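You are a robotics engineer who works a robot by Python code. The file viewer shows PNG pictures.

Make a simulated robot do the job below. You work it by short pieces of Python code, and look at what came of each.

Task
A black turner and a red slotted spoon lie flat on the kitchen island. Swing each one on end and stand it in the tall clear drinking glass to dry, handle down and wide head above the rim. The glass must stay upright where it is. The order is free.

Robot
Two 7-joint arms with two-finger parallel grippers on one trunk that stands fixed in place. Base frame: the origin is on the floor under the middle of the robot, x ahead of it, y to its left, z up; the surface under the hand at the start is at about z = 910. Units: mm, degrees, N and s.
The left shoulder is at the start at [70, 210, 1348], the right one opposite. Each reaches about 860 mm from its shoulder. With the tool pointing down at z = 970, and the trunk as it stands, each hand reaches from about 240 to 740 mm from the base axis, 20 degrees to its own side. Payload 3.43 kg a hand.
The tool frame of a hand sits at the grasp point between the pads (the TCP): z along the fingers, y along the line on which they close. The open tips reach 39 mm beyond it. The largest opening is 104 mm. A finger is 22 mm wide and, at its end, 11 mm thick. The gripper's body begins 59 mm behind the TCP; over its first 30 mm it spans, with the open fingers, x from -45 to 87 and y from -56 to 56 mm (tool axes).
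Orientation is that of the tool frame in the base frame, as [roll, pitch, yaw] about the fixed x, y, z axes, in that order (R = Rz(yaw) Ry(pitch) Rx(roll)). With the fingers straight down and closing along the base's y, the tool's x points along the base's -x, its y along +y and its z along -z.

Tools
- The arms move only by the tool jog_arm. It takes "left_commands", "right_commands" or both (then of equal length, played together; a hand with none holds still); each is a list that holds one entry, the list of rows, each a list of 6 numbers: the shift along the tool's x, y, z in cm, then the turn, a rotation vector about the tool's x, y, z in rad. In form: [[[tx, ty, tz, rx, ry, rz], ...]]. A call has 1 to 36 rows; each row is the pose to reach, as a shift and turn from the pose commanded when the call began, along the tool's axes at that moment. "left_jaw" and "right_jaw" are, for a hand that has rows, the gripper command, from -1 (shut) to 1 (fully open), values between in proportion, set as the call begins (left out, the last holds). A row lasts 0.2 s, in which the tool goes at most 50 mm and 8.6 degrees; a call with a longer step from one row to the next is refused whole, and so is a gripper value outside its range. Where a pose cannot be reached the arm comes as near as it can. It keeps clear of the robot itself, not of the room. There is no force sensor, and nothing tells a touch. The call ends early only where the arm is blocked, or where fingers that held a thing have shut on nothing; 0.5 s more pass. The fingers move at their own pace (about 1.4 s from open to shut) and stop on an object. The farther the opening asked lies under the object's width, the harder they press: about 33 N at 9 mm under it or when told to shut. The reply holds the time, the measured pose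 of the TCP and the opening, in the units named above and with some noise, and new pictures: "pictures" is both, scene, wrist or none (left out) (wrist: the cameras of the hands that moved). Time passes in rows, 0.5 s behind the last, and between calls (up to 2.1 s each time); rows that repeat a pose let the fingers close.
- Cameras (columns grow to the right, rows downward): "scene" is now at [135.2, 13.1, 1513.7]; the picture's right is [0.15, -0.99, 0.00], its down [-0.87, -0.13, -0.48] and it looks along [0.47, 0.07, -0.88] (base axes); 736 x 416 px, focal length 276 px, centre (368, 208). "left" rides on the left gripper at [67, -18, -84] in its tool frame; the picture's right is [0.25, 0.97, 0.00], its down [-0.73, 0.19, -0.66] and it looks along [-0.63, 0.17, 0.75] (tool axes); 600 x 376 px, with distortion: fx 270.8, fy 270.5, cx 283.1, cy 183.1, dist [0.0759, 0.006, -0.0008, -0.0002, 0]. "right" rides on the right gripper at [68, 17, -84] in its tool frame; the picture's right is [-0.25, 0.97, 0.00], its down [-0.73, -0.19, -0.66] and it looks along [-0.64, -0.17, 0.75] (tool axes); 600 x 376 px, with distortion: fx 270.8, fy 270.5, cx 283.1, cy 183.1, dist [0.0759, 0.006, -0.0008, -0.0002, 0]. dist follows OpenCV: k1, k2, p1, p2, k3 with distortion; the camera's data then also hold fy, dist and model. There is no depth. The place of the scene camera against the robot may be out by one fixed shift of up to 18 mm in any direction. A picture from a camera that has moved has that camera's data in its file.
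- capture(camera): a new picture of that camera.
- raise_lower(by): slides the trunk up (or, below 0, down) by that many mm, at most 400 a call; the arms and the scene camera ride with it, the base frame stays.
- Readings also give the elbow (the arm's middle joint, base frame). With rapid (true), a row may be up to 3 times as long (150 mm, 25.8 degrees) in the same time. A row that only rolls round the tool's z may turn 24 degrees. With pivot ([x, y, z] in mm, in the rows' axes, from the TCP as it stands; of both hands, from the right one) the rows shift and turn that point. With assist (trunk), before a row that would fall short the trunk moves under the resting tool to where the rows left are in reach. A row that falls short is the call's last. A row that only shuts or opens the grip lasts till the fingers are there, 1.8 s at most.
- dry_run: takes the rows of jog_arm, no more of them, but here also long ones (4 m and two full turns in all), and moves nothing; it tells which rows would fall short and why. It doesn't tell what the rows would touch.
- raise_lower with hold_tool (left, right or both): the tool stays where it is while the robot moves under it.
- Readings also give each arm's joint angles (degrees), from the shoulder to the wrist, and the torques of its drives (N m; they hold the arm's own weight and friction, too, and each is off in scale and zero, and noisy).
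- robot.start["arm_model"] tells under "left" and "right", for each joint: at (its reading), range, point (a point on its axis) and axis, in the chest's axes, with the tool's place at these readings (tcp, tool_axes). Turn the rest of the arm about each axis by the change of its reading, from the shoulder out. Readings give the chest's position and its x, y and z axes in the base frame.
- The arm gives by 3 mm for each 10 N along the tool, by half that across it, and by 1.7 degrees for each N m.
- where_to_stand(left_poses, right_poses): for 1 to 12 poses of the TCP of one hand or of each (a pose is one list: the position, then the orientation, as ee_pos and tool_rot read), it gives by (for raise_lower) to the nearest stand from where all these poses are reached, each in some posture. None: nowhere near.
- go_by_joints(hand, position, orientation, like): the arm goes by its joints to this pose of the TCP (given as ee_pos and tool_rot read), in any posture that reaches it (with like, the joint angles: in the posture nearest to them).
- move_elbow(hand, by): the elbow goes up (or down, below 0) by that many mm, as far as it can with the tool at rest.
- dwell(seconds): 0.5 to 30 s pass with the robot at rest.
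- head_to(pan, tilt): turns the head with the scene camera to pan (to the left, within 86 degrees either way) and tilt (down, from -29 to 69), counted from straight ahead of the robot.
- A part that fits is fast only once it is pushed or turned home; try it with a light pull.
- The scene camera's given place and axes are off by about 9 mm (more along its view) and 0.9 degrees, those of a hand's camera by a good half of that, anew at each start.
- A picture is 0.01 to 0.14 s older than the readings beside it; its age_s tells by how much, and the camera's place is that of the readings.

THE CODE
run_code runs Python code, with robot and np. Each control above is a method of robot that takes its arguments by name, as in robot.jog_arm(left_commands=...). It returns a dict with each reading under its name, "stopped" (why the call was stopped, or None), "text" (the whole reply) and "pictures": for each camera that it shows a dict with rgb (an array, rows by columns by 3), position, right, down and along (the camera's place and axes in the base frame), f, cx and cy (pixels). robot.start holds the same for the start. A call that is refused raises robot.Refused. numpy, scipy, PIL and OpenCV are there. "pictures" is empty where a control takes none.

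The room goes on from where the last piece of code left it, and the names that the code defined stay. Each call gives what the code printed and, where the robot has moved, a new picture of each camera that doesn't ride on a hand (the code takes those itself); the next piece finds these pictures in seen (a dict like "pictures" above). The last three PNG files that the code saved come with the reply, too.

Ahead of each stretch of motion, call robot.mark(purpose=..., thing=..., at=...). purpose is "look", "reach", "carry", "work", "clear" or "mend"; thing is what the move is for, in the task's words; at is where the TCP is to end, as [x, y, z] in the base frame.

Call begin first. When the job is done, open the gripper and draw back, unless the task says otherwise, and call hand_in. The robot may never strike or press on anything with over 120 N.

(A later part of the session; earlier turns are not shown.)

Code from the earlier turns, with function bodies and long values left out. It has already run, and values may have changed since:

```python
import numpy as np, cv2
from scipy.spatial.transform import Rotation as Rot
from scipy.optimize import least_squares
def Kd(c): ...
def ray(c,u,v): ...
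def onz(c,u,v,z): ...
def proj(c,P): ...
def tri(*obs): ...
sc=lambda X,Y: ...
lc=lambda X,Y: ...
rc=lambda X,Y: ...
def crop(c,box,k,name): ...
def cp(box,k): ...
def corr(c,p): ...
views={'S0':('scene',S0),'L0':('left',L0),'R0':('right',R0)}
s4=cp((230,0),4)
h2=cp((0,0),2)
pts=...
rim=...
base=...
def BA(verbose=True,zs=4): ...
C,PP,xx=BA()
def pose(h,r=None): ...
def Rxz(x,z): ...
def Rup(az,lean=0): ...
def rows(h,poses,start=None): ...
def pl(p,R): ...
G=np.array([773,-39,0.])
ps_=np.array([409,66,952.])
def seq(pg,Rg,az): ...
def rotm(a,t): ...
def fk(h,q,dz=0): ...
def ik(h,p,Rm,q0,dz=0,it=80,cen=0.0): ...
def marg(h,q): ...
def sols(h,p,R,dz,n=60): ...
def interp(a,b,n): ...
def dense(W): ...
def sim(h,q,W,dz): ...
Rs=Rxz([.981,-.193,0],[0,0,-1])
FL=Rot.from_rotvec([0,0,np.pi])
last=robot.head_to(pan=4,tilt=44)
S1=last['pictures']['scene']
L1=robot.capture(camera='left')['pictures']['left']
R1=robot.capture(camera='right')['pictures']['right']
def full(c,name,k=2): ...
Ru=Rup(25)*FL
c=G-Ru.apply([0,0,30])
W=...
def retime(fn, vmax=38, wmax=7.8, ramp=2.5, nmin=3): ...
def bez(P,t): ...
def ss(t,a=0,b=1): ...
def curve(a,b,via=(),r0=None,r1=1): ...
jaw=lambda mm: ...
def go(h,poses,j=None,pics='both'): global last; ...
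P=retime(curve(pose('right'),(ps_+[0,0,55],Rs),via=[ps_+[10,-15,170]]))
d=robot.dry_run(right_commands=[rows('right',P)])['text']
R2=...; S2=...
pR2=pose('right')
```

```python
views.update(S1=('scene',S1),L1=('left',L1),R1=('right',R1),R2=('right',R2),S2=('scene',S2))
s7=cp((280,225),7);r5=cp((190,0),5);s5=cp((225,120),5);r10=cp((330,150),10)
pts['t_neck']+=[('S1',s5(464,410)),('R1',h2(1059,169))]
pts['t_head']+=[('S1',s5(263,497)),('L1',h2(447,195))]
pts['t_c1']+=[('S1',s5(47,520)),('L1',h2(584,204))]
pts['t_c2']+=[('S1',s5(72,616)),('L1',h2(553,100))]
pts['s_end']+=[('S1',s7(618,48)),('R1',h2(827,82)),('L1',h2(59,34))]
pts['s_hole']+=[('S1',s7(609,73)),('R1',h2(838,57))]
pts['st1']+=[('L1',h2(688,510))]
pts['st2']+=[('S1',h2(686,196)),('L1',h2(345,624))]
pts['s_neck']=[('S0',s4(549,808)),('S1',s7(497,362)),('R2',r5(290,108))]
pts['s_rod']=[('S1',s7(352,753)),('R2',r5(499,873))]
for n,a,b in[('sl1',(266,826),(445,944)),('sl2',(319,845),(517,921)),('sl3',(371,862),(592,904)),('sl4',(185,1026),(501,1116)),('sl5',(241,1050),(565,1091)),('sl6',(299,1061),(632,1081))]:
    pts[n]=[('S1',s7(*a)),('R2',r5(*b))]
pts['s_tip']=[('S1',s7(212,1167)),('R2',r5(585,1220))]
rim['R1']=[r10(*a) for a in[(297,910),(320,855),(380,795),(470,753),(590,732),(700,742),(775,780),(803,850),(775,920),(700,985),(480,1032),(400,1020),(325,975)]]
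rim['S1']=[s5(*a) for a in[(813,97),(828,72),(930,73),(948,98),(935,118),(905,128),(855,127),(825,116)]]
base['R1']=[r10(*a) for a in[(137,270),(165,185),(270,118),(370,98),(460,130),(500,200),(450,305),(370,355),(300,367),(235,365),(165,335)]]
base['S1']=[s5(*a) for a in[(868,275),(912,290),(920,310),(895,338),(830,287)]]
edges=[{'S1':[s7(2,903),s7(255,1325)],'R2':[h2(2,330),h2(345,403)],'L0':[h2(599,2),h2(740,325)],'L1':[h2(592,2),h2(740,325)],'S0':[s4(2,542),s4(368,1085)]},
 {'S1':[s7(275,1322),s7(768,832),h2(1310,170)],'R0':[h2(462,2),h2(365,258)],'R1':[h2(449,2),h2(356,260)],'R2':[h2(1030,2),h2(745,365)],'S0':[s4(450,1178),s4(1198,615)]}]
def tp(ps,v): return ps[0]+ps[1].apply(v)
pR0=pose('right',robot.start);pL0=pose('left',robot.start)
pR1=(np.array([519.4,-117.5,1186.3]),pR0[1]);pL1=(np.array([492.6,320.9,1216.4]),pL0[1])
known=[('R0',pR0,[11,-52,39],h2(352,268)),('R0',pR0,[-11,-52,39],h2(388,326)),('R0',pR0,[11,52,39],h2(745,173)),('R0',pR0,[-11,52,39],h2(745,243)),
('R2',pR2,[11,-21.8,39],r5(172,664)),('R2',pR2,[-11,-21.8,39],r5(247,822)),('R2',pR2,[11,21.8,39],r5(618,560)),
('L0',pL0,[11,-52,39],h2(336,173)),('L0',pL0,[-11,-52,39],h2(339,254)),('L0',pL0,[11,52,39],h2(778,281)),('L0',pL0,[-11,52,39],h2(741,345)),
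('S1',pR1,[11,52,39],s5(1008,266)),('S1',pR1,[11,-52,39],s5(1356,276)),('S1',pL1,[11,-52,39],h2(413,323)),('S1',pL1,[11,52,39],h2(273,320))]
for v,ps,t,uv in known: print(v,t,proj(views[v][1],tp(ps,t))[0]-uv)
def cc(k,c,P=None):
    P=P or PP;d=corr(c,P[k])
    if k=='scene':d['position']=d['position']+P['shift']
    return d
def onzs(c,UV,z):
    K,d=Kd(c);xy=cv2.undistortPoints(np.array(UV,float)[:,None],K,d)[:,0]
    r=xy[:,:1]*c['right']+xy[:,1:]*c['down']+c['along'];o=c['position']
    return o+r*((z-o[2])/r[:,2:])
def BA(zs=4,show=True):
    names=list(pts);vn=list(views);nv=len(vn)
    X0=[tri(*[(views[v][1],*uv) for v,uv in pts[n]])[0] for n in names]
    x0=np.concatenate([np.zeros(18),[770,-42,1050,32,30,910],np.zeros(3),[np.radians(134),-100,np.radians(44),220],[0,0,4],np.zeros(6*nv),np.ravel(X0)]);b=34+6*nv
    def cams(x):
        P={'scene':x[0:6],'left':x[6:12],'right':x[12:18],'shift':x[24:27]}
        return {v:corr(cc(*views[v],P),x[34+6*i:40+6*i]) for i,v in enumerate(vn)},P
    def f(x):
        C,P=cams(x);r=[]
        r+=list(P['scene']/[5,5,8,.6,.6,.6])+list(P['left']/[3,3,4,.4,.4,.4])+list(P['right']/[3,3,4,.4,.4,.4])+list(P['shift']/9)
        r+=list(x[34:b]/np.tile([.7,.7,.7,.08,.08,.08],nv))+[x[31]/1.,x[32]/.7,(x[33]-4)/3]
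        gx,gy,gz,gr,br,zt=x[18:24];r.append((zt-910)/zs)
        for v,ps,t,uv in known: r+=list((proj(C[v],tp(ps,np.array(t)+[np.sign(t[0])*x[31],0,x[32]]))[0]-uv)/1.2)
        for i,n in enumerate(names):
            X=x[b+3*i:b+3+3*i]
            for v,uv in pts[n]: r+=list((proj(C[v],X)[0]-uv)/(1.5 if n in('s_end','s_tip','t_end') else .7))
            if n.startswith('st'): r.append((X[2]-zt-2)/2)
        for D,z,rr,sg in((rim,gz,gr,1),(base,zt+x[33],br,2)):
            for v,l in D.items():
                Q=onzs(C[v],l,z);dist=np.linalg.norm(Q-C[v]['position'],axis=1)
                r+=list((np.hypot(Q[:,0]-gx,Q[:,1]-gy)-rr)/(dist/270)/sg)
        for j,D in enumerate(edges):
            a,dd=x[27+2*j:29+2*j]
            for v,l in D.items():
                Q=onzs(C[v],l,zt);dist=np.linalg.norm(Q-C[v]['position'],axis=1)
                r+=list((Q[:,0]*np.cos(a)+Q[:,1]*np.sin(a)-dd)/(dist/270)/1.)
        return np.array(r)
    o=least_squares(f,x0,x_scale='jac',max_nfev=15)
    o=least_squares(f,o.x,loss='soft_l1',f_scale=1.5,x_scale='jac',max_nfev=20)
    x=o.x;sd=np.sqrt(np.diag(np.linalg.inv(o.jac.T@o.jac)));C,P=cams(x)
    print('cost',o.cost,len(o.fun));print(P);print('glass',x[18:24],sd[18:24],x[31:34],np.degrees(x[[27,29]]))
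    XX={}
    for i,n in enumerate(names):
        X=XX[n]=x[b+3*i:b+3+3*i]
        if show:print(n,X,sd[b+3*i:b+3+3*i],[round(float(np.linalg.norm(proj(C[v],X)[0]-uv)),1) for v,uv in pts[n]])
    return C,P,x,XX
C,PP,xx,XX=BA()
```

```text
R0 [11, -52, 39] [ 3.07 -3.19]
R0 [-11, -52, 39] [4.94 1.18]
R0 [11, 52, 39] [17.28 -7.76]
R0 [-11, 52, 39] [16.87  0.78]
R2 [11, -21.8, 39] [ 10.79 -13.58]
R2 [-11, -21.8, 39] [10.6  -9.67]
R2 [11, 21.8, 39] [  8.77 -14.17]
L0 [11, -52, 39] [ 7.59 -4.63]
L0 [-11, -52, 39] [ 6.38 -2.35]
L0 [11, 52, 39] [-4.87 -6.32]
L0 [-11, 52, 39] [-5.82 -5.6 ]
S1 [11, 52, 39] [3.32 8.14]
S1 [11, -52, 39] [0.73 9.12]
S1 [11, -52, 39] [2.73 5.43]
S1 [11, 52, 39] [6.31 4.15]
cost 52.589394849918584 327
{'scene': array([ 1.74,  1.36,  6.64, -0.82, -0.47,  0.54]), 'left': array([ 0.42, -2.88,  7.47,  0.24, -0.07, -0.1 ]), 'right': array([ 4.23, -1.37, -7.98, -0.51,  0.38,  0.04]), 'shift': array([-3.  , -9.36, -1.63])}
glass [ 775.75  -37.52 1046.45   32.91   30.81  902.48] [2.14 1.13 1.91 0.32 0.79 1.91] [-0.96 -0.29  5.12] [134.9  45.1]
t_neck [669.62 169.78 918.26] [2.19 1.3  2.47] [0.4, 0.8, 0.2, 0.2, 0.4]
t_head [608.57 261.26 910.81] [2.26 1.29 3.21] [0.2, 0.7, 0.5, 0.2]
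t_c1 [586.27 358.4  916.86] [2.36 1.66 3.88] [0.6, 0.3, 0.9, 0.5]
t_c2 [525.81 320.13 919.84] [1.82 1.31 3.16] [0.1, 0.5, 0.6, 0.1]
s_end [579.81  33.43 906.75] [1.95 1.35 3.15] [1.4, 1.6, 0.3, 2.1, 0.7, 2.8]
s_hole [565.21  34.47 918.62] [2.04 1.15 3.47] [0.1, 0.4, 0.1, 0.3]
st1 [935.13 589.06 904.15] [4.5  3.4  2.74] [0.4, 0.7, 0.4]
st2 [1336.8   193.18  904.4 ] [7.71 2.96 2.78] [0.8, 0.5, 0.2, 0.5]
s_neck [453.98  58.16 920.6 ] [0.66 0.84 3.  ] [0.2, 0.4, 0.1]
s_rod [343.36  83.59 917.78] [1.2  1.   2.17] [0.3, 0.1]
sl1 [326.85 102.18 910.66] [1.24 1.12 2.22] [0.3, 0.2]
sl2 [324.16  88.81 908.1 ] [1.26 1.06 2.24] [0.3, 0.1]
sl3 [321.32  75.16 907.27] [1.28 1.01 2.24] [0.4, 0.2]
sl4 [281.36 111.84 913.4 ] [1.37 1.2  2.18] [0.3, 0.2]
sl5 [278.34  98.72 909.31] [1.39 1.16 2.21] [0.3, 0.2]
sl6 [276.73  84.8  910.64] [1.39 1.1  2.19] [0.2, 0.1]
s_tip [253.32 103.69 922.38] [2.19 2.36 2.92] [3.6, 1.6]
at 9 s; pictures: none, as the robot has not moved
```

```python
known=[k for k in known if k[0]!='R2']
C,PP,xx,XX=BA()
def ony(c,ps,uv,y):
    o,r=ray(c,*uv);o=ps[1].inv().apply(o-ps[0]);r=ps[1].inv().apply(r);return o+r*(y-o[1])/r[1]
def onx(c,ps,uv,x):
    o,r=ray(c,*uv);o=ps[1].inv().apply(o-ps[0]);r=ps[1].inv().apply(r);return o+r*(x-o[0])/r[0]
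for a in[(352,268),(388,326),(236,470),(304,531)]:print('open',ony(C['R0'],pR0,h2(*a),-52))
for a in[(449,266),(479,328),(381,496),(433,558)]:print('44',ony(C['R2'],pR2,h2(*a),-21.8))
for a in[(352,268),(236,470),(745,173),(858,353)]:print('open',onx(C['R0'],pR0,h2(*a),10))
for a in[(449,266),(381,496),(627,224),(667,445)]:print('44',onx(C['R2'],pR2,h2(*a),10))
crop(R1,(30,70,550,320),3,'a.png');crop(R2,(30,70,550,320),3,'b.png');crop(S1,(400,40,560,190),8,'c.png')
```

```text
cost 31.372793609923953 321
{'scene': array([ 1.44,  1.21,  7.21, -0.67, -0.39,  0.66]), 'left': array([ 0.81, -2.98,  7.31,  0.15, -0.23, -0.04]), 'right': array([ 3.46,  0.1 , -9.08, -0.4 ,  0.55,  0.09]), 'shift': array([-3.73, -7.67, -2.31])}
glass [ 773.21  -36.84 1049.26   32.74   30.56  908.36] [2.1  1.13 1.86 0.32 0.78 1.93] [-0.98 -0.14  3.18] [134.74  45.06]
t_neck [667.74 169.83 922.07] [2.1  1.3  2.46] [0.3, 0.6, 0.1, 0.2, 0.3]
t_head [607.75 260.92 914.12] [2.18 1.27 3.18] [0.2, 0.7, 0.5, 0.1]
t_c1 [585.73 357.44 920.28] [2.29 1.64 3.84] [0.7, 0.4, 1.0, 0.5]
t_c2 [525.65 319.63 922.91] [1.75 1.3  3.13] [0.1, 0.5, 0.6, 0.1]
s_end [578.75  34.25 909.52] [1.87 1.36 3.16] [1.5, 1.8, 0.3, 2.1, 0.7, 2.9]
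s_hole [564.22  35.29 921.2 ] [1.94 1.17 3.4 ] [0.1, 0.3, 0.1, 0.3]
st1 [930.61 584.28 909.99] [4.49 3.41 2.75] [0.4, 0.8, 0.5]
st2 [1329.66  191.4   910.13] [7.52 2.95 2.78] [0.7, 0.6, 0.1, 0.4]
s_neck [452.04  59.62 926.09] [0.88 0.94 3.08] [0.4, 0.1, 0.0]
s_rod [342.44  84.64 923.51] [1.17 1.1  2.25] [0.4, 0.2]
sl1 [326.18 102.97 916.54] [1.2  1.2  2.29] [0.2, 0.1]
sl2 [323.48  89.74 913.99] [1.21 1.14 2.31] [0.2, 0.1]
sl3 [320.63  76.25 913.14] [1.23 1.09 2.31] [0.3, 0.2]
sl4 [281.2  112.47 919.3 ] [1.3  1.28 2.22] [0.2, 0.1]
sl5 [278.19  99.49 915.25] [1.32 1.23 2.26] [0.2, 0.1]
sl6 [276.56  85.74 916.55] [1.33 1.18 2.23] [0.2, 0.1]
s_tip [253.43 104.43 928.17] [2.12 2.39 2.93] [3.6, 1.6]
open [ 10.14 -52.    38.17]
open [-10.36 -52.    38.46]
open [ 10.55 -52.   -29.85]
open [-10.3  -52.   -29.57]
44 [ 12.04 -21.8   24.92]
44 [ -8.22 -21.8   25.87]
44 [ 11.61 -21.8  -41.44]
44 [ -7.79 -21.8  -41.06]
open [ 10.   -52.17  38.46]
open [ 10.   -52.67 -29.31]
open [10.   52.16 38.55]
open [ 10.    52.27 -28.57]
44 [ 10.   -23.3   28.85]
44 [ 10.   -22.98 -40.12]
44 [10.   22.12 29.03]
44 [ 10.    21.82 -39.62]
at 9 s; pictures: a.png, b.png, c.png
```

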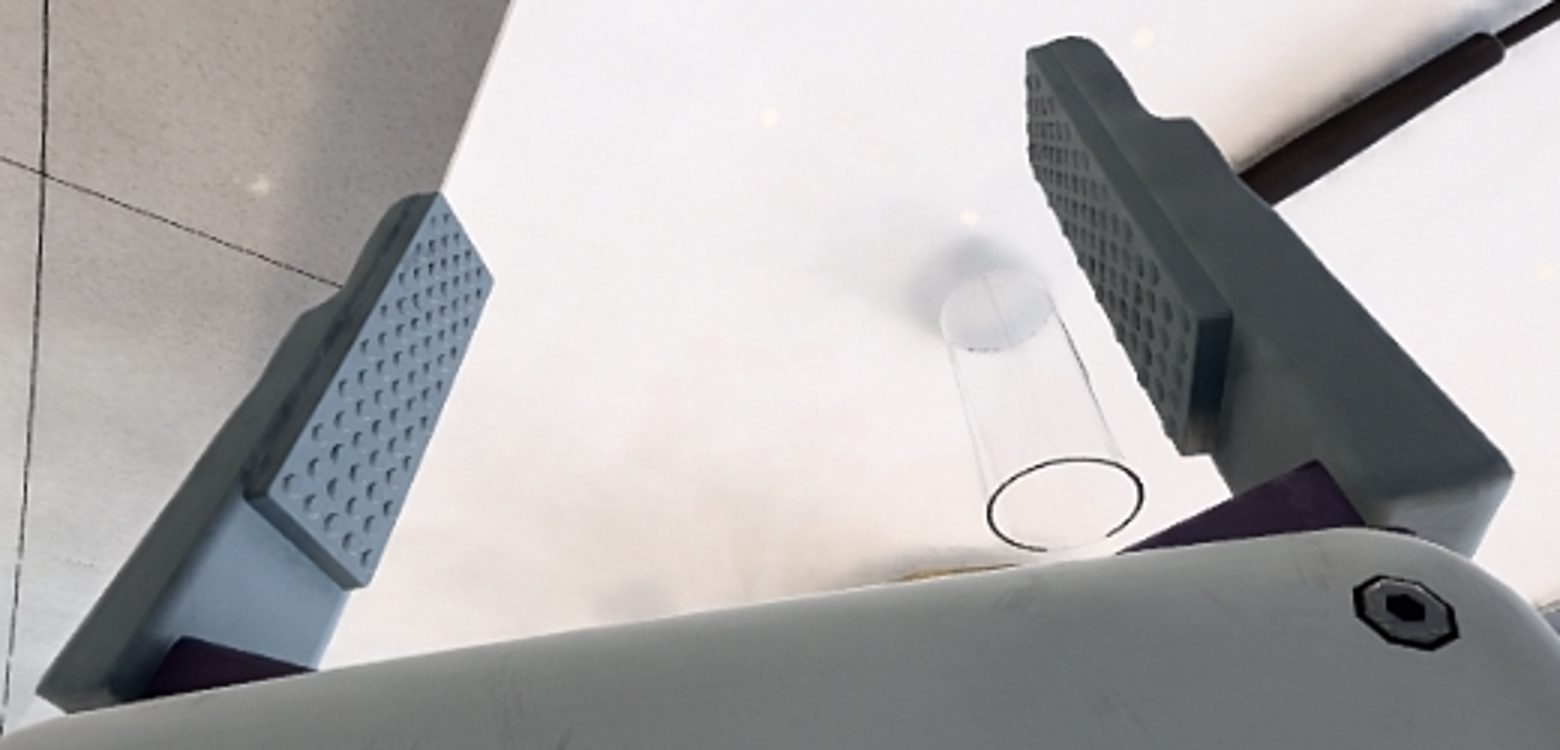

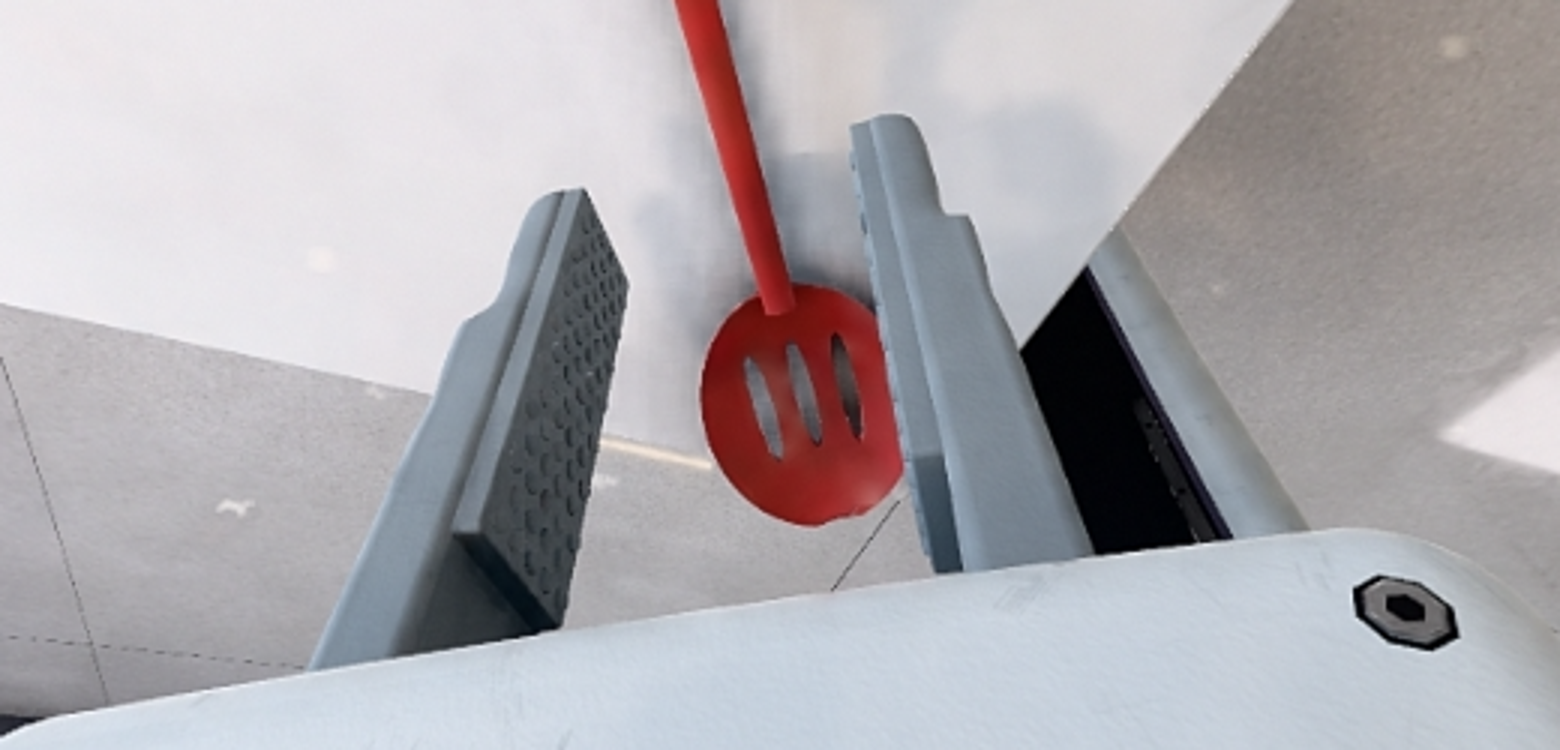

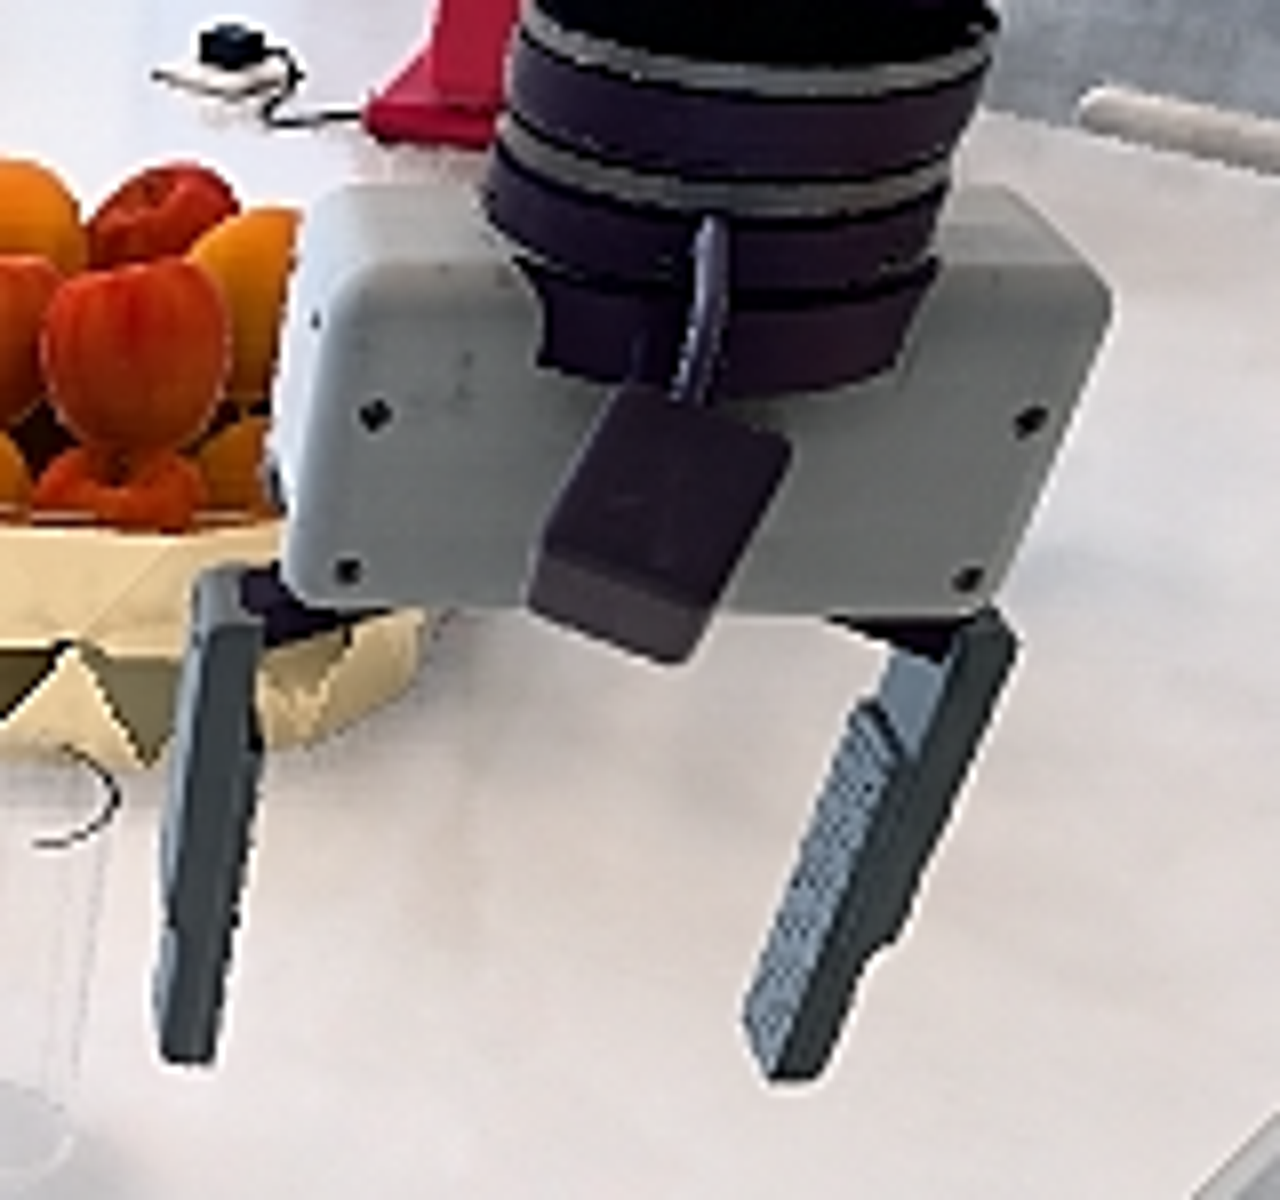

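```python
Rs=Rxz([.976,-.217,0],[0,0,-1]);ps_=np.array([407.4,69.6,936.5])
robot.mark(purpose='reach',thing='red slotted spoon',at=[float(a) for a in ps_])
P=retime(curve(pose('right'),(ps_,Rs),via=[ps_+[0,0,45]],r0=0,r1=.7),vmax=18,ramp=3)
pc=go('right',P,jaw(25));S3,R3=pc['scene'],pc['right'];pR3=pose('right');full(R3,'a.png')
c=cc('right',R3)
for n in['s_rod','sl2','sl5']:print(n,proj(c,XX[n])*2+.5)
```

```text
n 6 stopped None pos [407.4  68.  938.7] err [ 0.  -1.6  2.2] [-0.38 -0.33  0.13] gap 23.8
[112.6, -10.5, -122.0, 104.0, -50.6, 13.2, 35.2] [11.9, 1.91, 3.3, -1.02, 0.26, 0.14, -0.05] [3.9, 0.8, 1228.2]
s_rod [[599.07 472.71]]
sl2 [[606.53 485.03]]
sl5 [[630.19 555.36]]
at 11 s; pictures: scene, a.png
```

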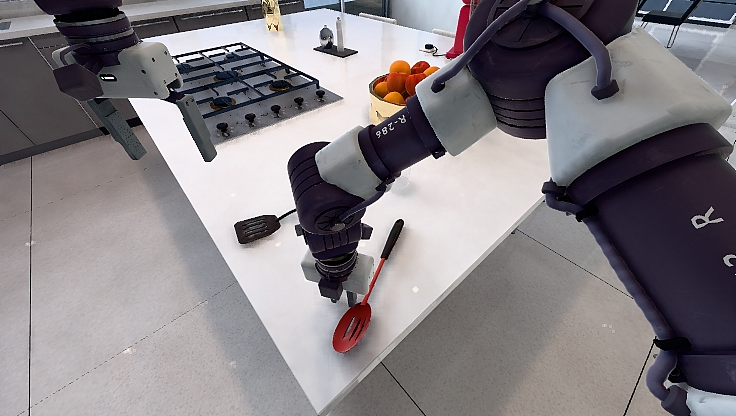

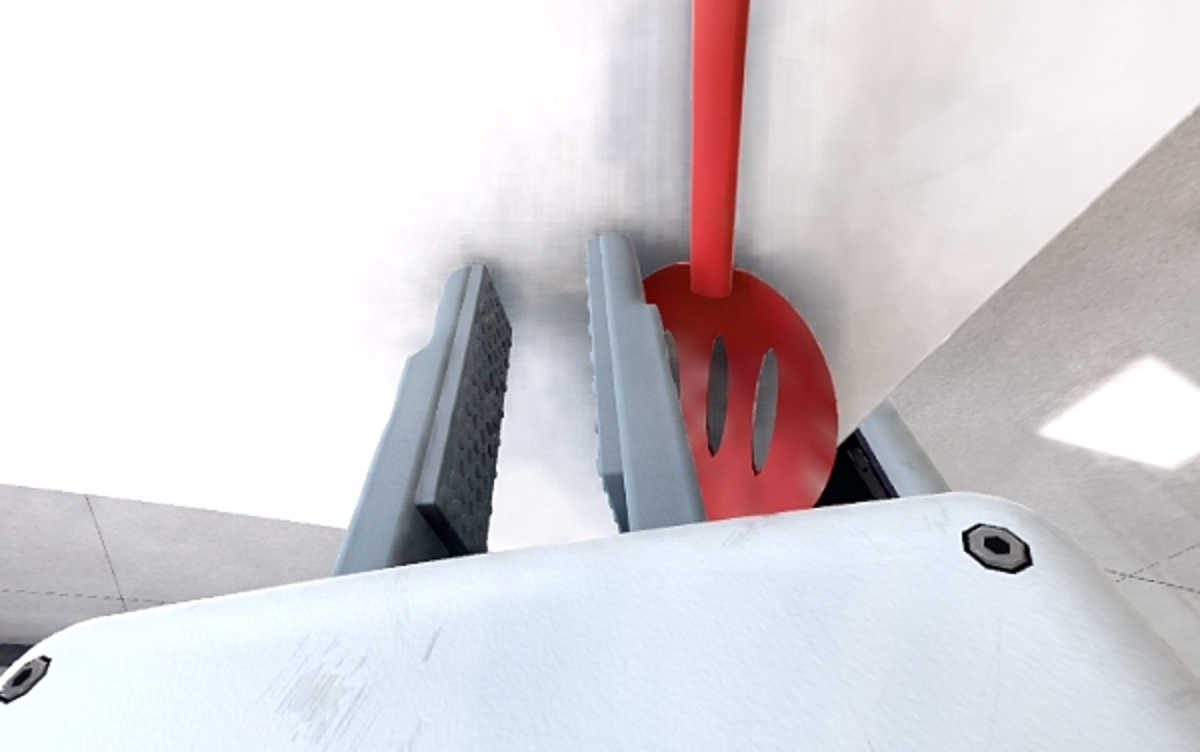

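```python
print(last['text'])
R3b=robot.capture(camera='right')['pictures']['right'];L3=robot.capture(camera='left')['pictures']['left'];S3b=seen['scene']
crop(S3b,(300,205,430,365),7,'a.png');crop(R3b,(200,0,440,280),4,'b.png');full(L3,'c.png')
print(np.abs(R3b['rgb'].astype(int)-R3['rgb']).mean())
```

```text
time: 10.6
left_ee_pos: [491.8, 322.0, 1215.5]
left_tool_rot: [-179.8, 0.0, 179.9]
left_finger_gap: 104.0
left_joint angles: [-33.6, 146.2, 42.9, 90.4, -82.2, 43.7, 130.3]
left_joint torques: [13.59, 6.71, 5.31, -4.24, 0.07, 0.0, -0.09]
left_elbow: [259.0, 390.2, 1475.1]
right_ee_pos: [407.4, 68.0, 938.7]
right_tool_rot: [179.7, -0.4, -12.4]
right_finger_gap: 23.8
right_joint angles: [112.6, -10.5, -122.0, 104.0, -50.6, 13.2, 35.2]
right_joint torques: [11.9, 1.91, 3.3, -1.02, 0.26, 0.14, -0.05]
right_elbow: [391.1, -121.7, 1345.1]
right joints allow a turn about the tool's z of: [140.0, -140.0]
trunk travel left (down, up): [-723.0, 217.0]
chest position: [3.9, 0.8, 1228.2]
chest axes: [[1.0, 0.0, -0.003], [0.0, 1.0, -0.0017], [0.003, 0.0017, 1.0]]
head pan, tilt: [3.9, 44.0]
41.34881796690307
at 11 s; pictures: a.png, b.png, c.png
```

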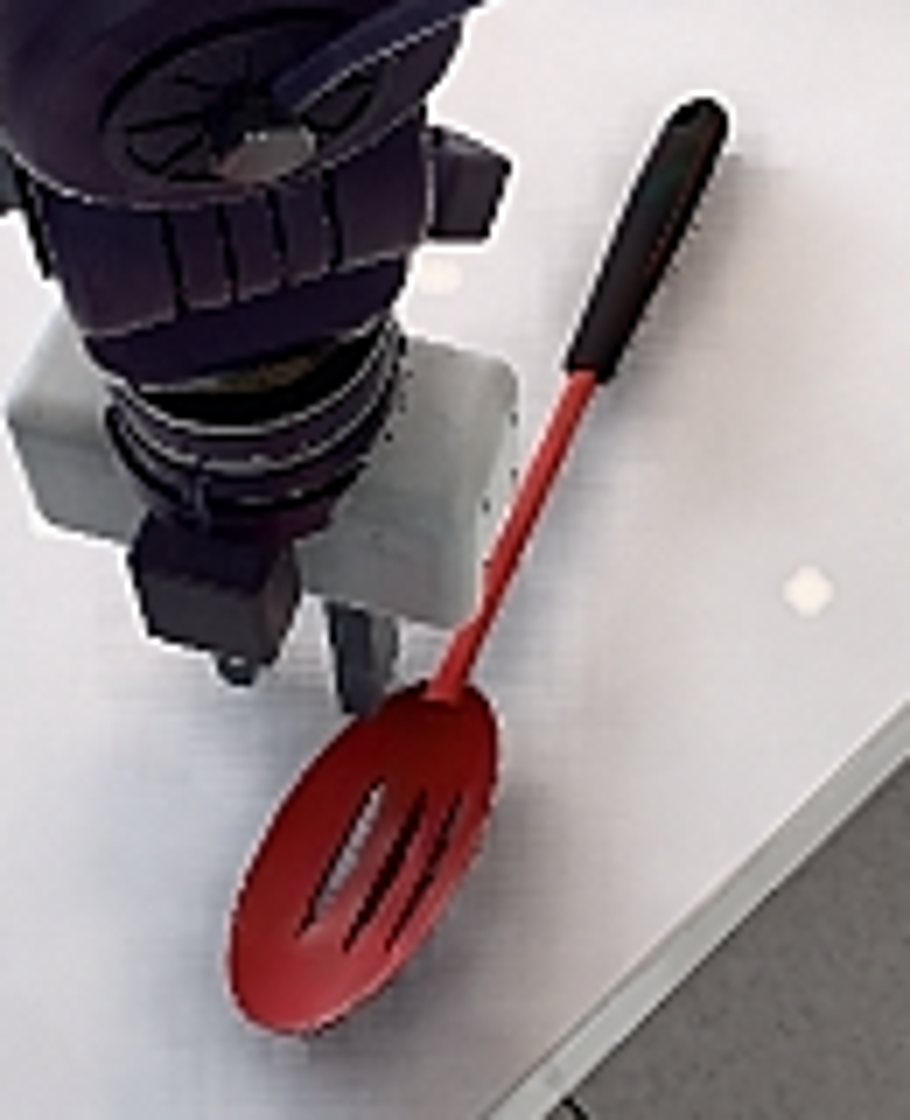

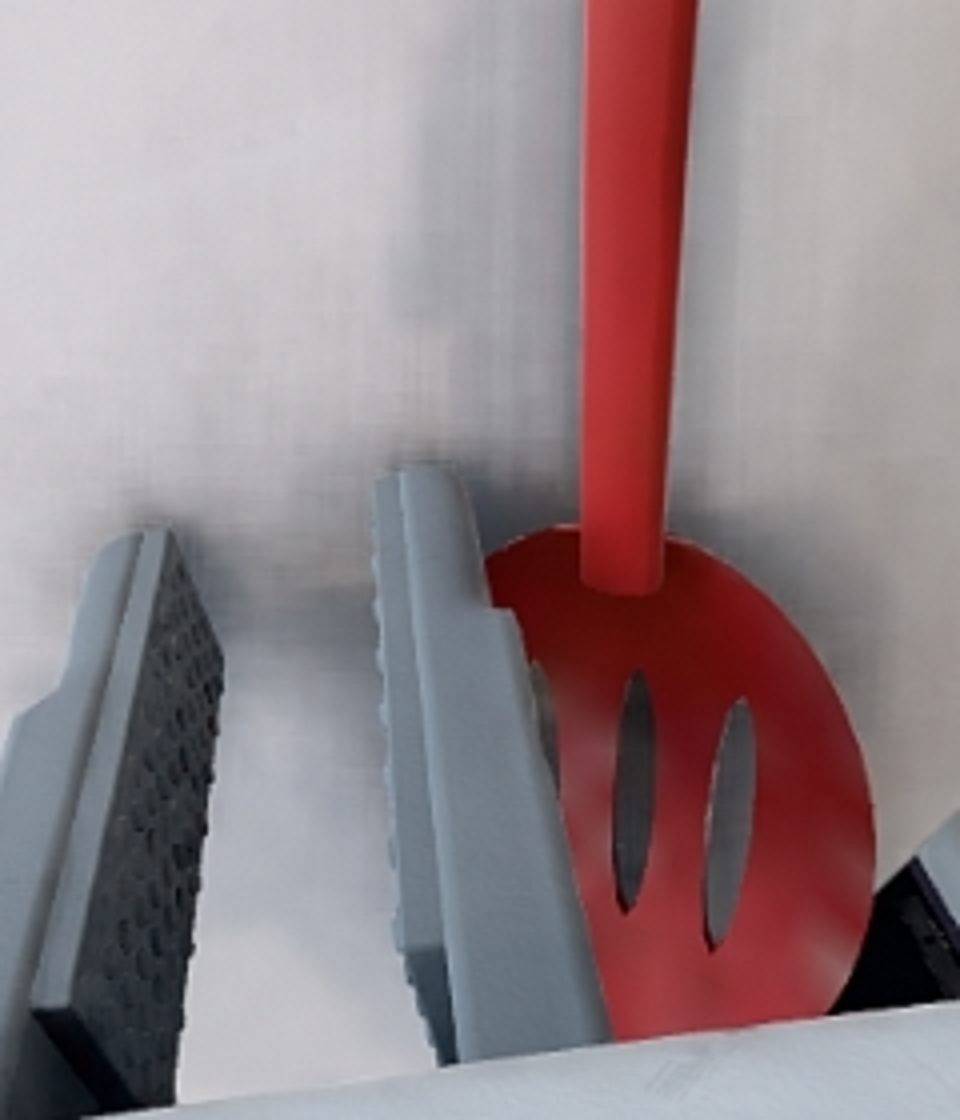

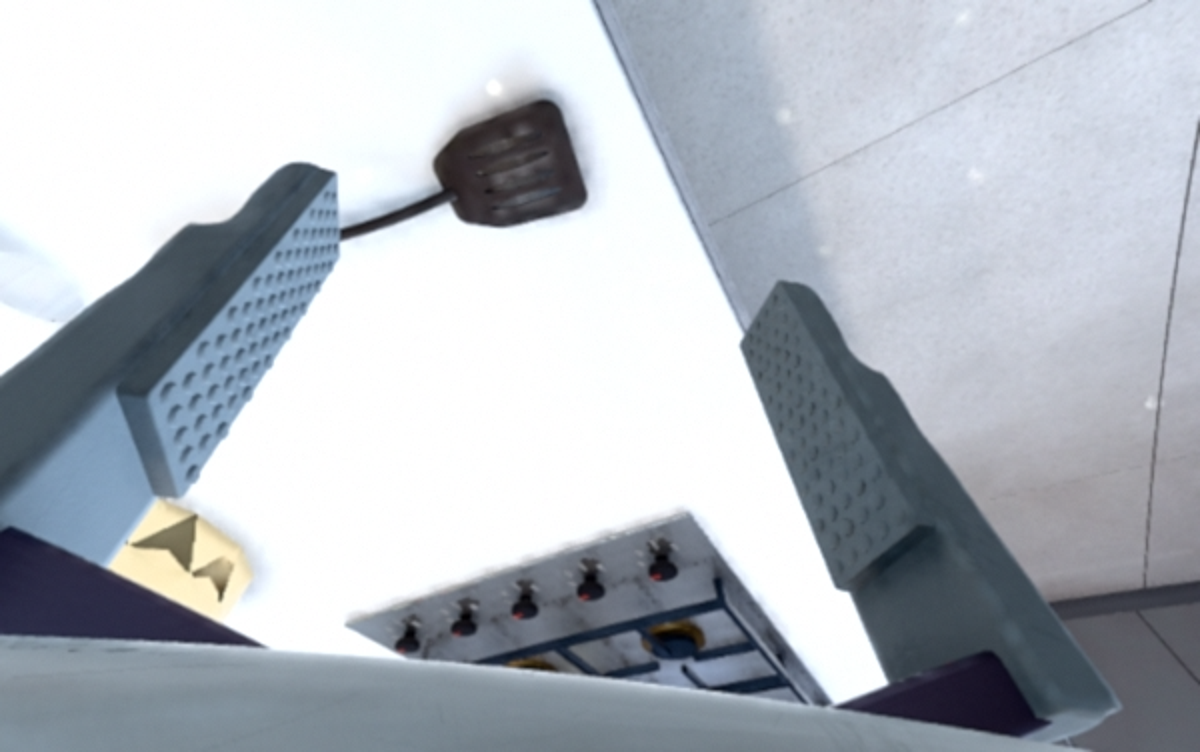

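```python
views.update(R3=('right',R3b),S3=('scene',S3b))
a7=cp((300,205),7);r4=cp((200,0),4)
pts['n_rod']=[('S3',a7(444,699)),('R3',r4(620,596))]
for n,a,b in[('n1',(384,778),(535,660)),('n2',(424,788),(639,669)),('n3',(461,792),(744,699)),('n5',(346,953),(625,915)),('n6',(388,953),(711,954))]:
    pts[n]=[('S3',a7(*a)),('R3',r4(*b))]
edges[0]['R3']=[h2(2,484),h2(345,528)];edges[1]['R3']=[h2(1197,104),h2(840,445)]
C,PP,xx,XX=BA()
print('neck',onz(C['S3'],*a7(584,372),926),'end',onz(C['S3'],*a7(714,100),914),'tip',onz(C['S3'],*a7(275,1032),928))
print('old end',onz(C['S1'],*s7(618,48),914))
for a in[(168,530),(72,1005),(376,484),(403,950)]:print('24',onx(C['R3'],pR3,r4(*a),10))
for a in[(586,2),(700,2),(583,300),(678,300),(582,560),(664,560)]:print(onz(C['R3'],*r4(*a),924))
```

```text
cost 34.32453948761211 361
{'scene': array([ 1.37,  1.32,  7.11, -0.73, -0.39,  0.67]), 'left': array([ 0.81, -2.9 ,  7.32,  0.2 , -0.23, -0.03]), 'right': array([ 3.64,  0.27, -9.17, -0.33,  0.48,  0.1 ]), 'shift': array([-3.55, -7.57, -1.83])}
glass [ 773.12  -37.1  1048.86   32.73   30.59  907.59] [2.05 1.1  1.81 0.31 0.78 1.6 ] [-0.98 -0.15  3.29] [134.74  45.07]
t_neck [667.64 169.7  921.62] [2.06 1.27 2.42] [0.3, 0.6, 0.1, 0.2, 0.4]
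t_head [607.53 260.87 913.82] [2.15 1.26 3.16] [0.2, 0.7, 0.5, 0.1]
t_c1 [585.53 357.44 919.99] [2.28 1.63 3.83] [0.7, 0.4, 1.0, 0.5]
t_c2 [525.41 319.63 922.69] [1.72 1.29 3.12] [0.2, 0.5, 0.6, 0.1]
s_end [578.46  34.12 909.3 ] [1.81 1.32 3.15] [1.5, 1.8, 0.4, 2.1, 0.7, 2.9]
s_hole [563.94  35.18 920.99] [1.88 1.13 3.38] [0.1, 0.3, 0.1, 0.3]
st1 [930.81 584.41 909.23] [4.43 3.32 2.54] [0.4, 0.8, 0.5]
st2 [1329.52  191.14  909.32] [7.4  2.89 2.56] [0.7, 0.6, 0.1, 0.4]
s_neck [452.11  59.53 925.22] [0.83 0.9  2.87] [0.3, 0.2, 0.0]
s_rod [342.28  84.65 922.88] [1.16 1.04 2.07] [0.4, 0.2]
sl1 [326.01 103.05 915.86] [1.19 1.13 2.09] [0.2, 0.1]
sl2 [323.29  89.78 913.31] [1.2  1.08 2.11] [0.2, 0.1]
sl3 [320.44  76.25 912.48] [1.21 1.04 2.11] [0.4, 0.2]
sl4 [280.96 112.59 918.62] [1.28 1.2  2.02] [0.2, 0.1]
sl5 [277.94  99.59 914.56] [1.29 1.16 2.05] [0.2, 0.1]
sl6 [276.3   85.8  915.88] [1.3  1.12 2.03] [0.2, 0.1]
s_tip [253.15 104.54 927.52] [2.1  2.36 2.8 ] [3.6, 1.6]
n_rod [393.71  33.44 926.96] [1.46 0.88 2.32] [1.0, 0.2]
n1 [377.98  47.14 912.38] [1.51 0.92 2.36] [0.2, 0.1]
n2 [373.87  34.84 917.14] [1.54 0.89 2.25] [0.4, 0.1]
n3 [369.98  24.32 925.27] [1.57 0.91 2.1 ] [0.6, 0.1]
n5 [330.23  50.83 921.18] [1.69 0.98 1.95] [0.0, 0.0]
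n6 [327.62  40.49 930.56] [1.71 0.96 1.84] [0.4, 0.1]
neck [500.42  -2.54 926.  ] end [626.32 -45.22 914.  ] tip [309.24  64.77 928.  ]
old end [581.    33.54 914.  ]
24 [ 10.   -14.3   22.25]
24 [ 10.   -14.22 -45.7 ]
24 [10.   11.57 21.64]
24 [ 10.    10.89 -45.74]
[449.15  19.58 924.  ]
[444.77  11.37 924.  ]
[426.65  26.83 924.  ]
[422.33  18.67 924.  ]
[398.39  35.99 924.  ]
[393.99  27.58 924.  ]
at 11 s; pictures: none, as the robot has not moved
```

```python
Rs=Rxz([.947,-.321,0],[0,0,-1]);ps_=np.array([457,11,936.])
robot.mark(purpose='mend',thing='red slotted spoon',at=[float(a) for a in ps_])
a=pose('right')
P=retime(curve(a,(ps_+[0,0,48],Rs),via=[a[0]+[0,0,40],a[0]+[0,0,60]],r0=.3,r1=1),vmax=20,ramp=3)
pc=go('right',P);pR4=pose('right')
R4=robot.capture(camera='right')['pictures']['right'];S4=robot.capture(camera='scene')['pictures']['scene']
full(pc['right'],'c.png');crop(S4,(300,205,430,365),7,'a.png');crop(R4,(170,0,410,280),4,'b.png')
```

```text
n 8 stopped None pos [458.3  11.1 979.6] err [ 1.3  0.1 -4.4] [0.16 0.16 0.22] gap 24.9
[116.4, 0.0, -122.7, 103.3, -52.5, 18.8, 30.3] [17.82, 2.74, 5.6, -2.84, -0.11, -0.03, 0.04] [5.1, 2.3, 1229.1]
at 13 s; pictures: scene, c.png, a.png, b.png
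```

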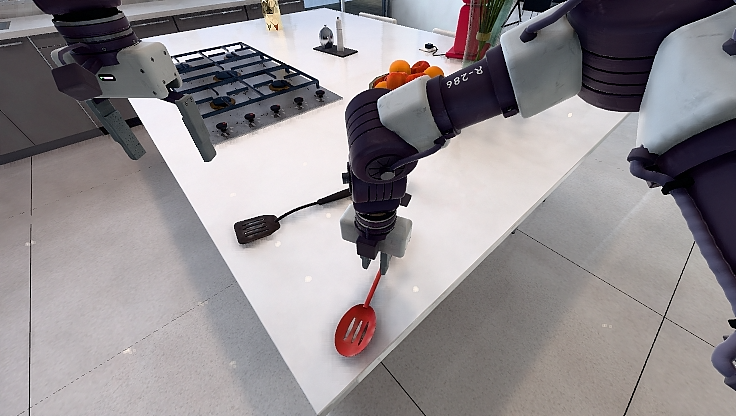

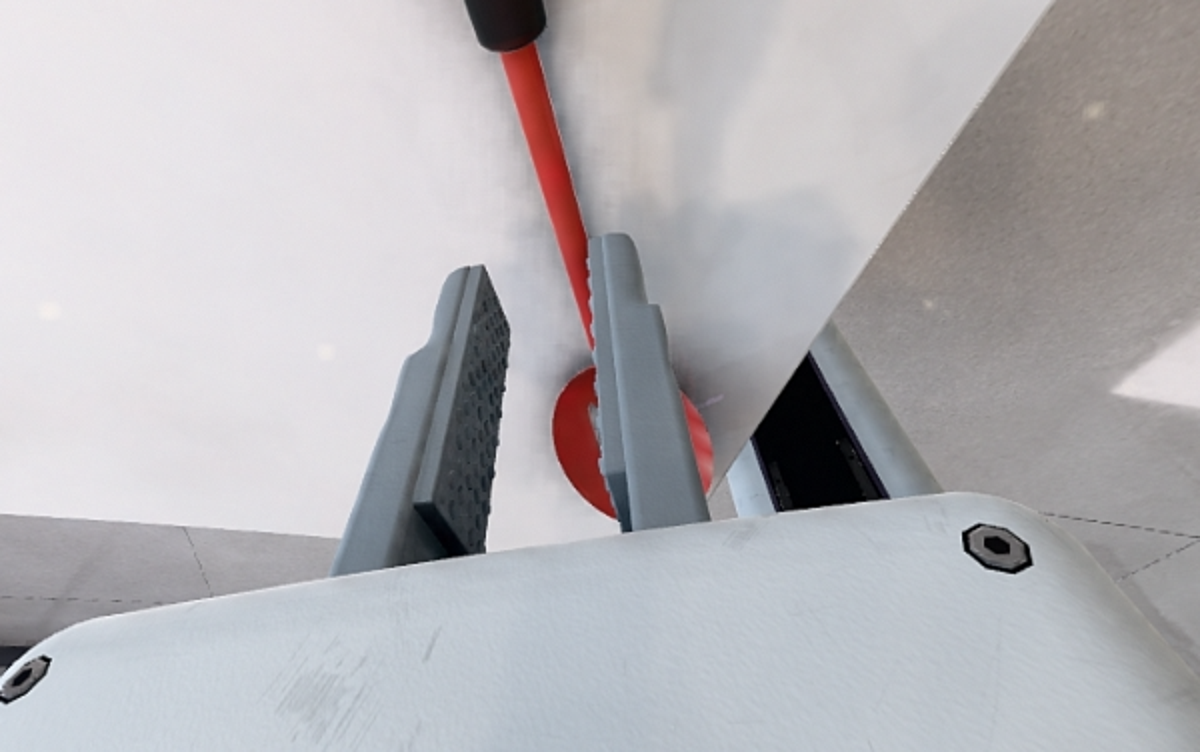

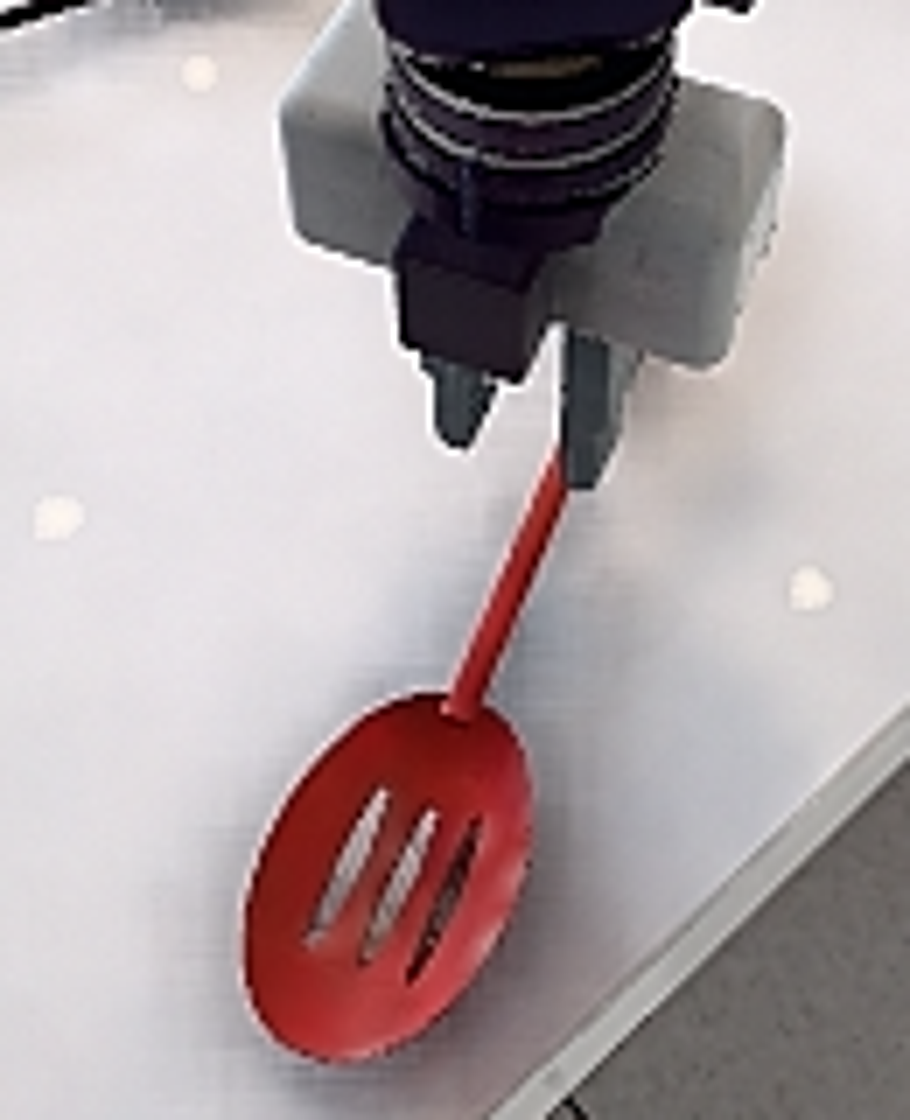

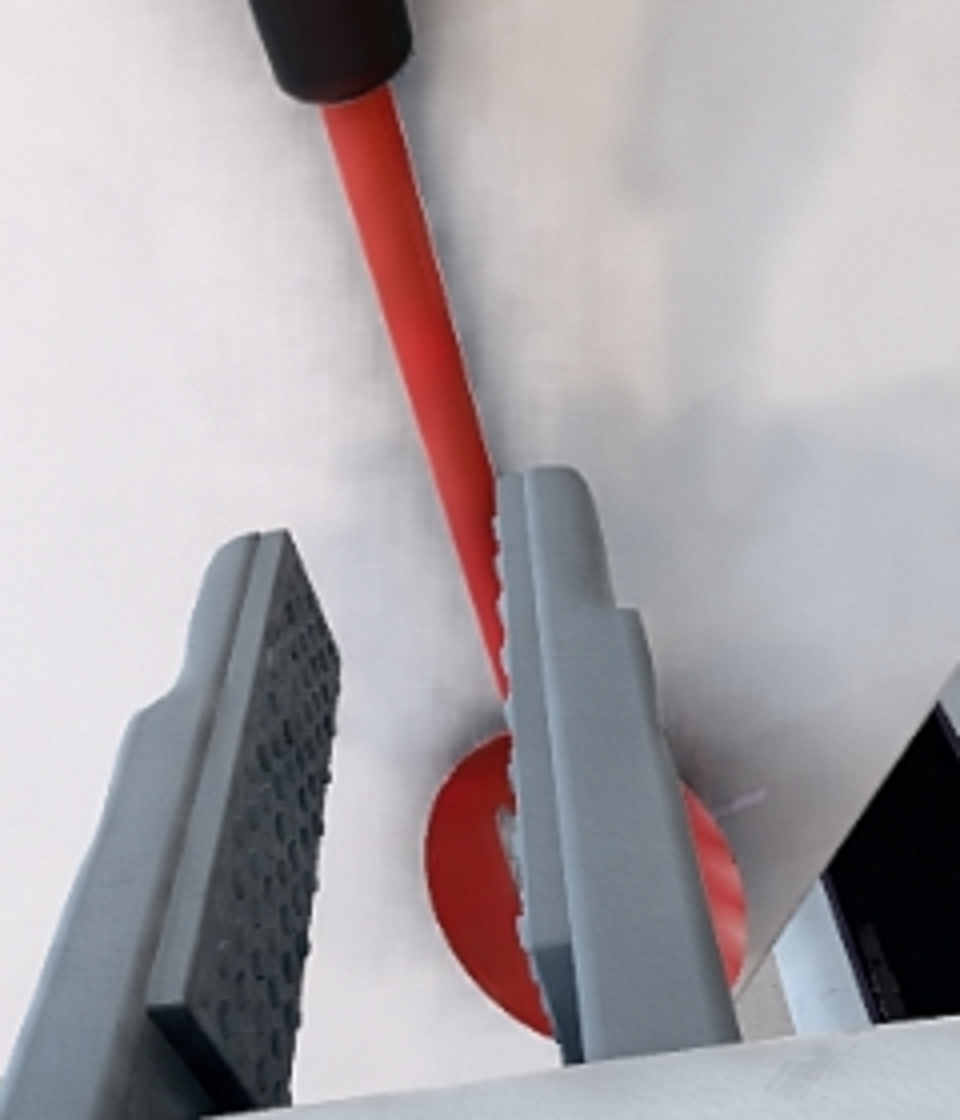

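```python
b4=cp((170,0),4);c4=cc('right',R4);s4c=cc('scene',S4)
Q=[onz(c4,*b4(*a),922) for a in[(322,108),(390,86),(377,320),(446,300),(425,480),(492,460)]]
for i in(0,2,4):print((Q[i]+Q[i+1])/2,np.linalg.norm(Q[i]-Q[i+1]))
print('neck',onz(c4,*b4(355,98),925.5))
print('rod',onz(s4c,*a7(457,718),923),onz(s4c,*a7(548,495),923),'tip',onz(s4c,*a7(318,1060),927.5))
print(rows('right',[P[-1]]))
```

```text
[498.58  -7.83 922.  ] 8.534441071462133
[474.77   0.53 922.  ] 9.793775269929158
[451.41   7.95 922.  ] 10.629498525726715
neck [499.04  -8.31 925.5 ]
rod [391.11  27.24 923.  ] [459.58   5.89 923.  ] tip [304.64  53.17 927.5 ]
[[-0.12164418349014974, 0.04996555655598253, -0.4396659365712382, -0.0017384753664868452, 0.003494078066838903, 0.003921636987332605]]
at 13 s; pictures: none, as the robot has not moved
```

```python
Rs=Rxz([.95,-.312,0],[0,0,-1]);ps_=np.array([455.2,6.3,935.5])
robot.mark(purpose='reach',thing='red slotted spoon',at=[float(a) for a in ps_])
P=retime(curve(pose('right'),(ps_,Rs),via=[ps_+[0,0,32]],r0=0,r1=.7),vmax=14,ramp=2.5)
pc=go('right',P,jaw(32));R5=pc['right'];S5=pc['scene'];pR5=pose('right');full(R5,'a.png')
```

```text
n 5 stopped None pos [454.4   7.2 938. ] err [-0.8  0.9  2.5] [ 0.   -0.   -0.22] gap 31.6
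[112.2, -1.0, -126.1, 103.4, -50.1, 13.6, 30.7] [18.35, 2.49, 5.87, -2.45, -0.05, -0.16, -0.06] [5.4, 1.4, 1227.7]
at 14 s; pictures: scene, a.png
```

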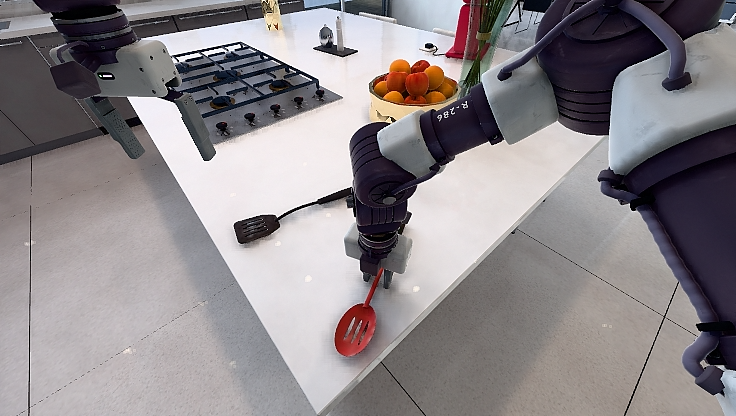

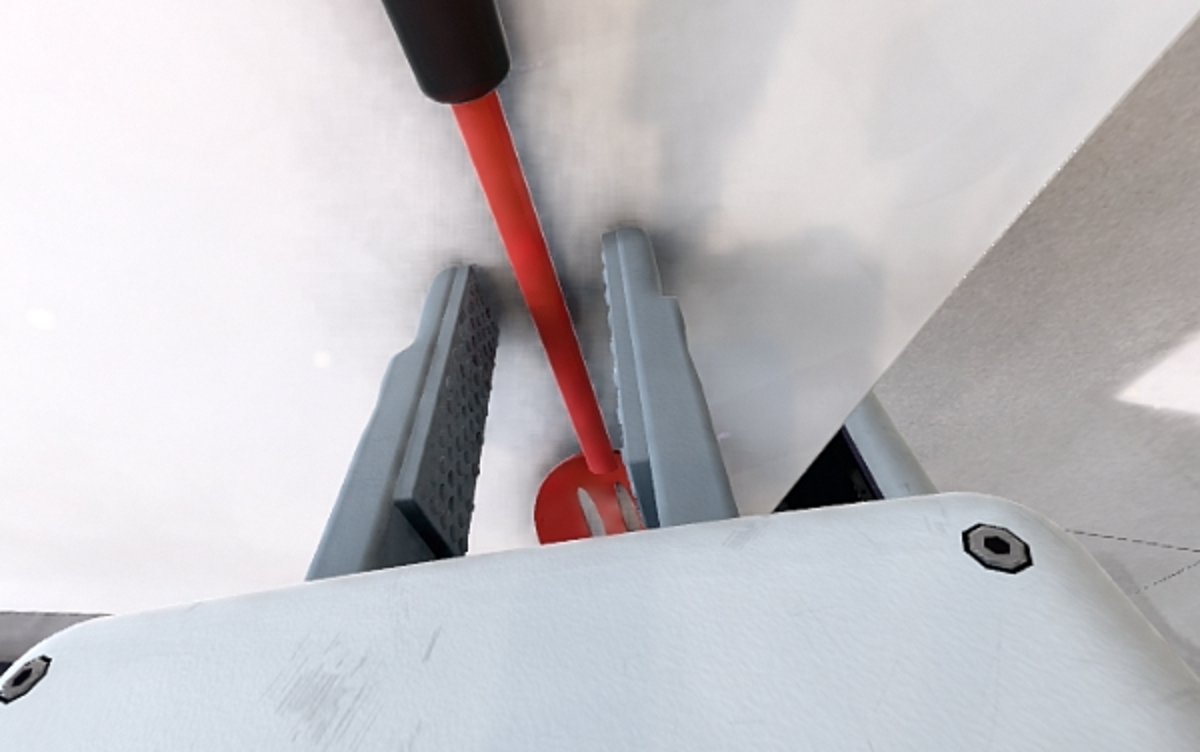

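```python
c5=cc('right',R5)
print(tri((c4,*b4(355,98)),(c5,*h2(474,100))), tri((cc('scene',S5),*a7(457,718)),(c5,*h2(603,473))))
Q=[onz(c5,*h2(*a),922) for a in[(453,106),(498,93),(505,250),(541,240),(545,345),(574,337)]]
for i in(0,2,4):print((Q[i]+Q[i+1])/2,np.linalg.norm(Q[i]-Q[i+1]))
a=pose('right')
pc=go('right',[(a[0]+[0,0,-z],a[1]) for z in(1.3,2.7,4,4)],-1);R6=pc['right'];S6=pc['scene'];pR6=pose('right');full(R6,'a.png');crop(S6,(300,205,430,365),7,'b.png')
```

```text
(array([500.01, -10.39, 937.02]), [0.6, 0.6]) (array([390.79,  28.09, 922.61]), [0.9, 0.9])
[496.99  -6.57 922.  ] 8.601324210393475
[469.09   3.32 922.  ] 8.318631136966475
[442.4   11.44 922.  ] 7.744810580967946
n 4 stopped None pos [454.5   7.2 935.6] err [0.1 0.  1.6] [-0.09  0.03  0.2 ] gap 9.3
[111.8, -1.1, -126.2, 103.1, -50.1, 13.4, 30.3] [15.42, 2.32, 5.07, -1.11, 0.07, 0.15, 0.1] [4.9, 1.8, 1228.5]
at 15 s; pictures: scene, a.png, b.png
```

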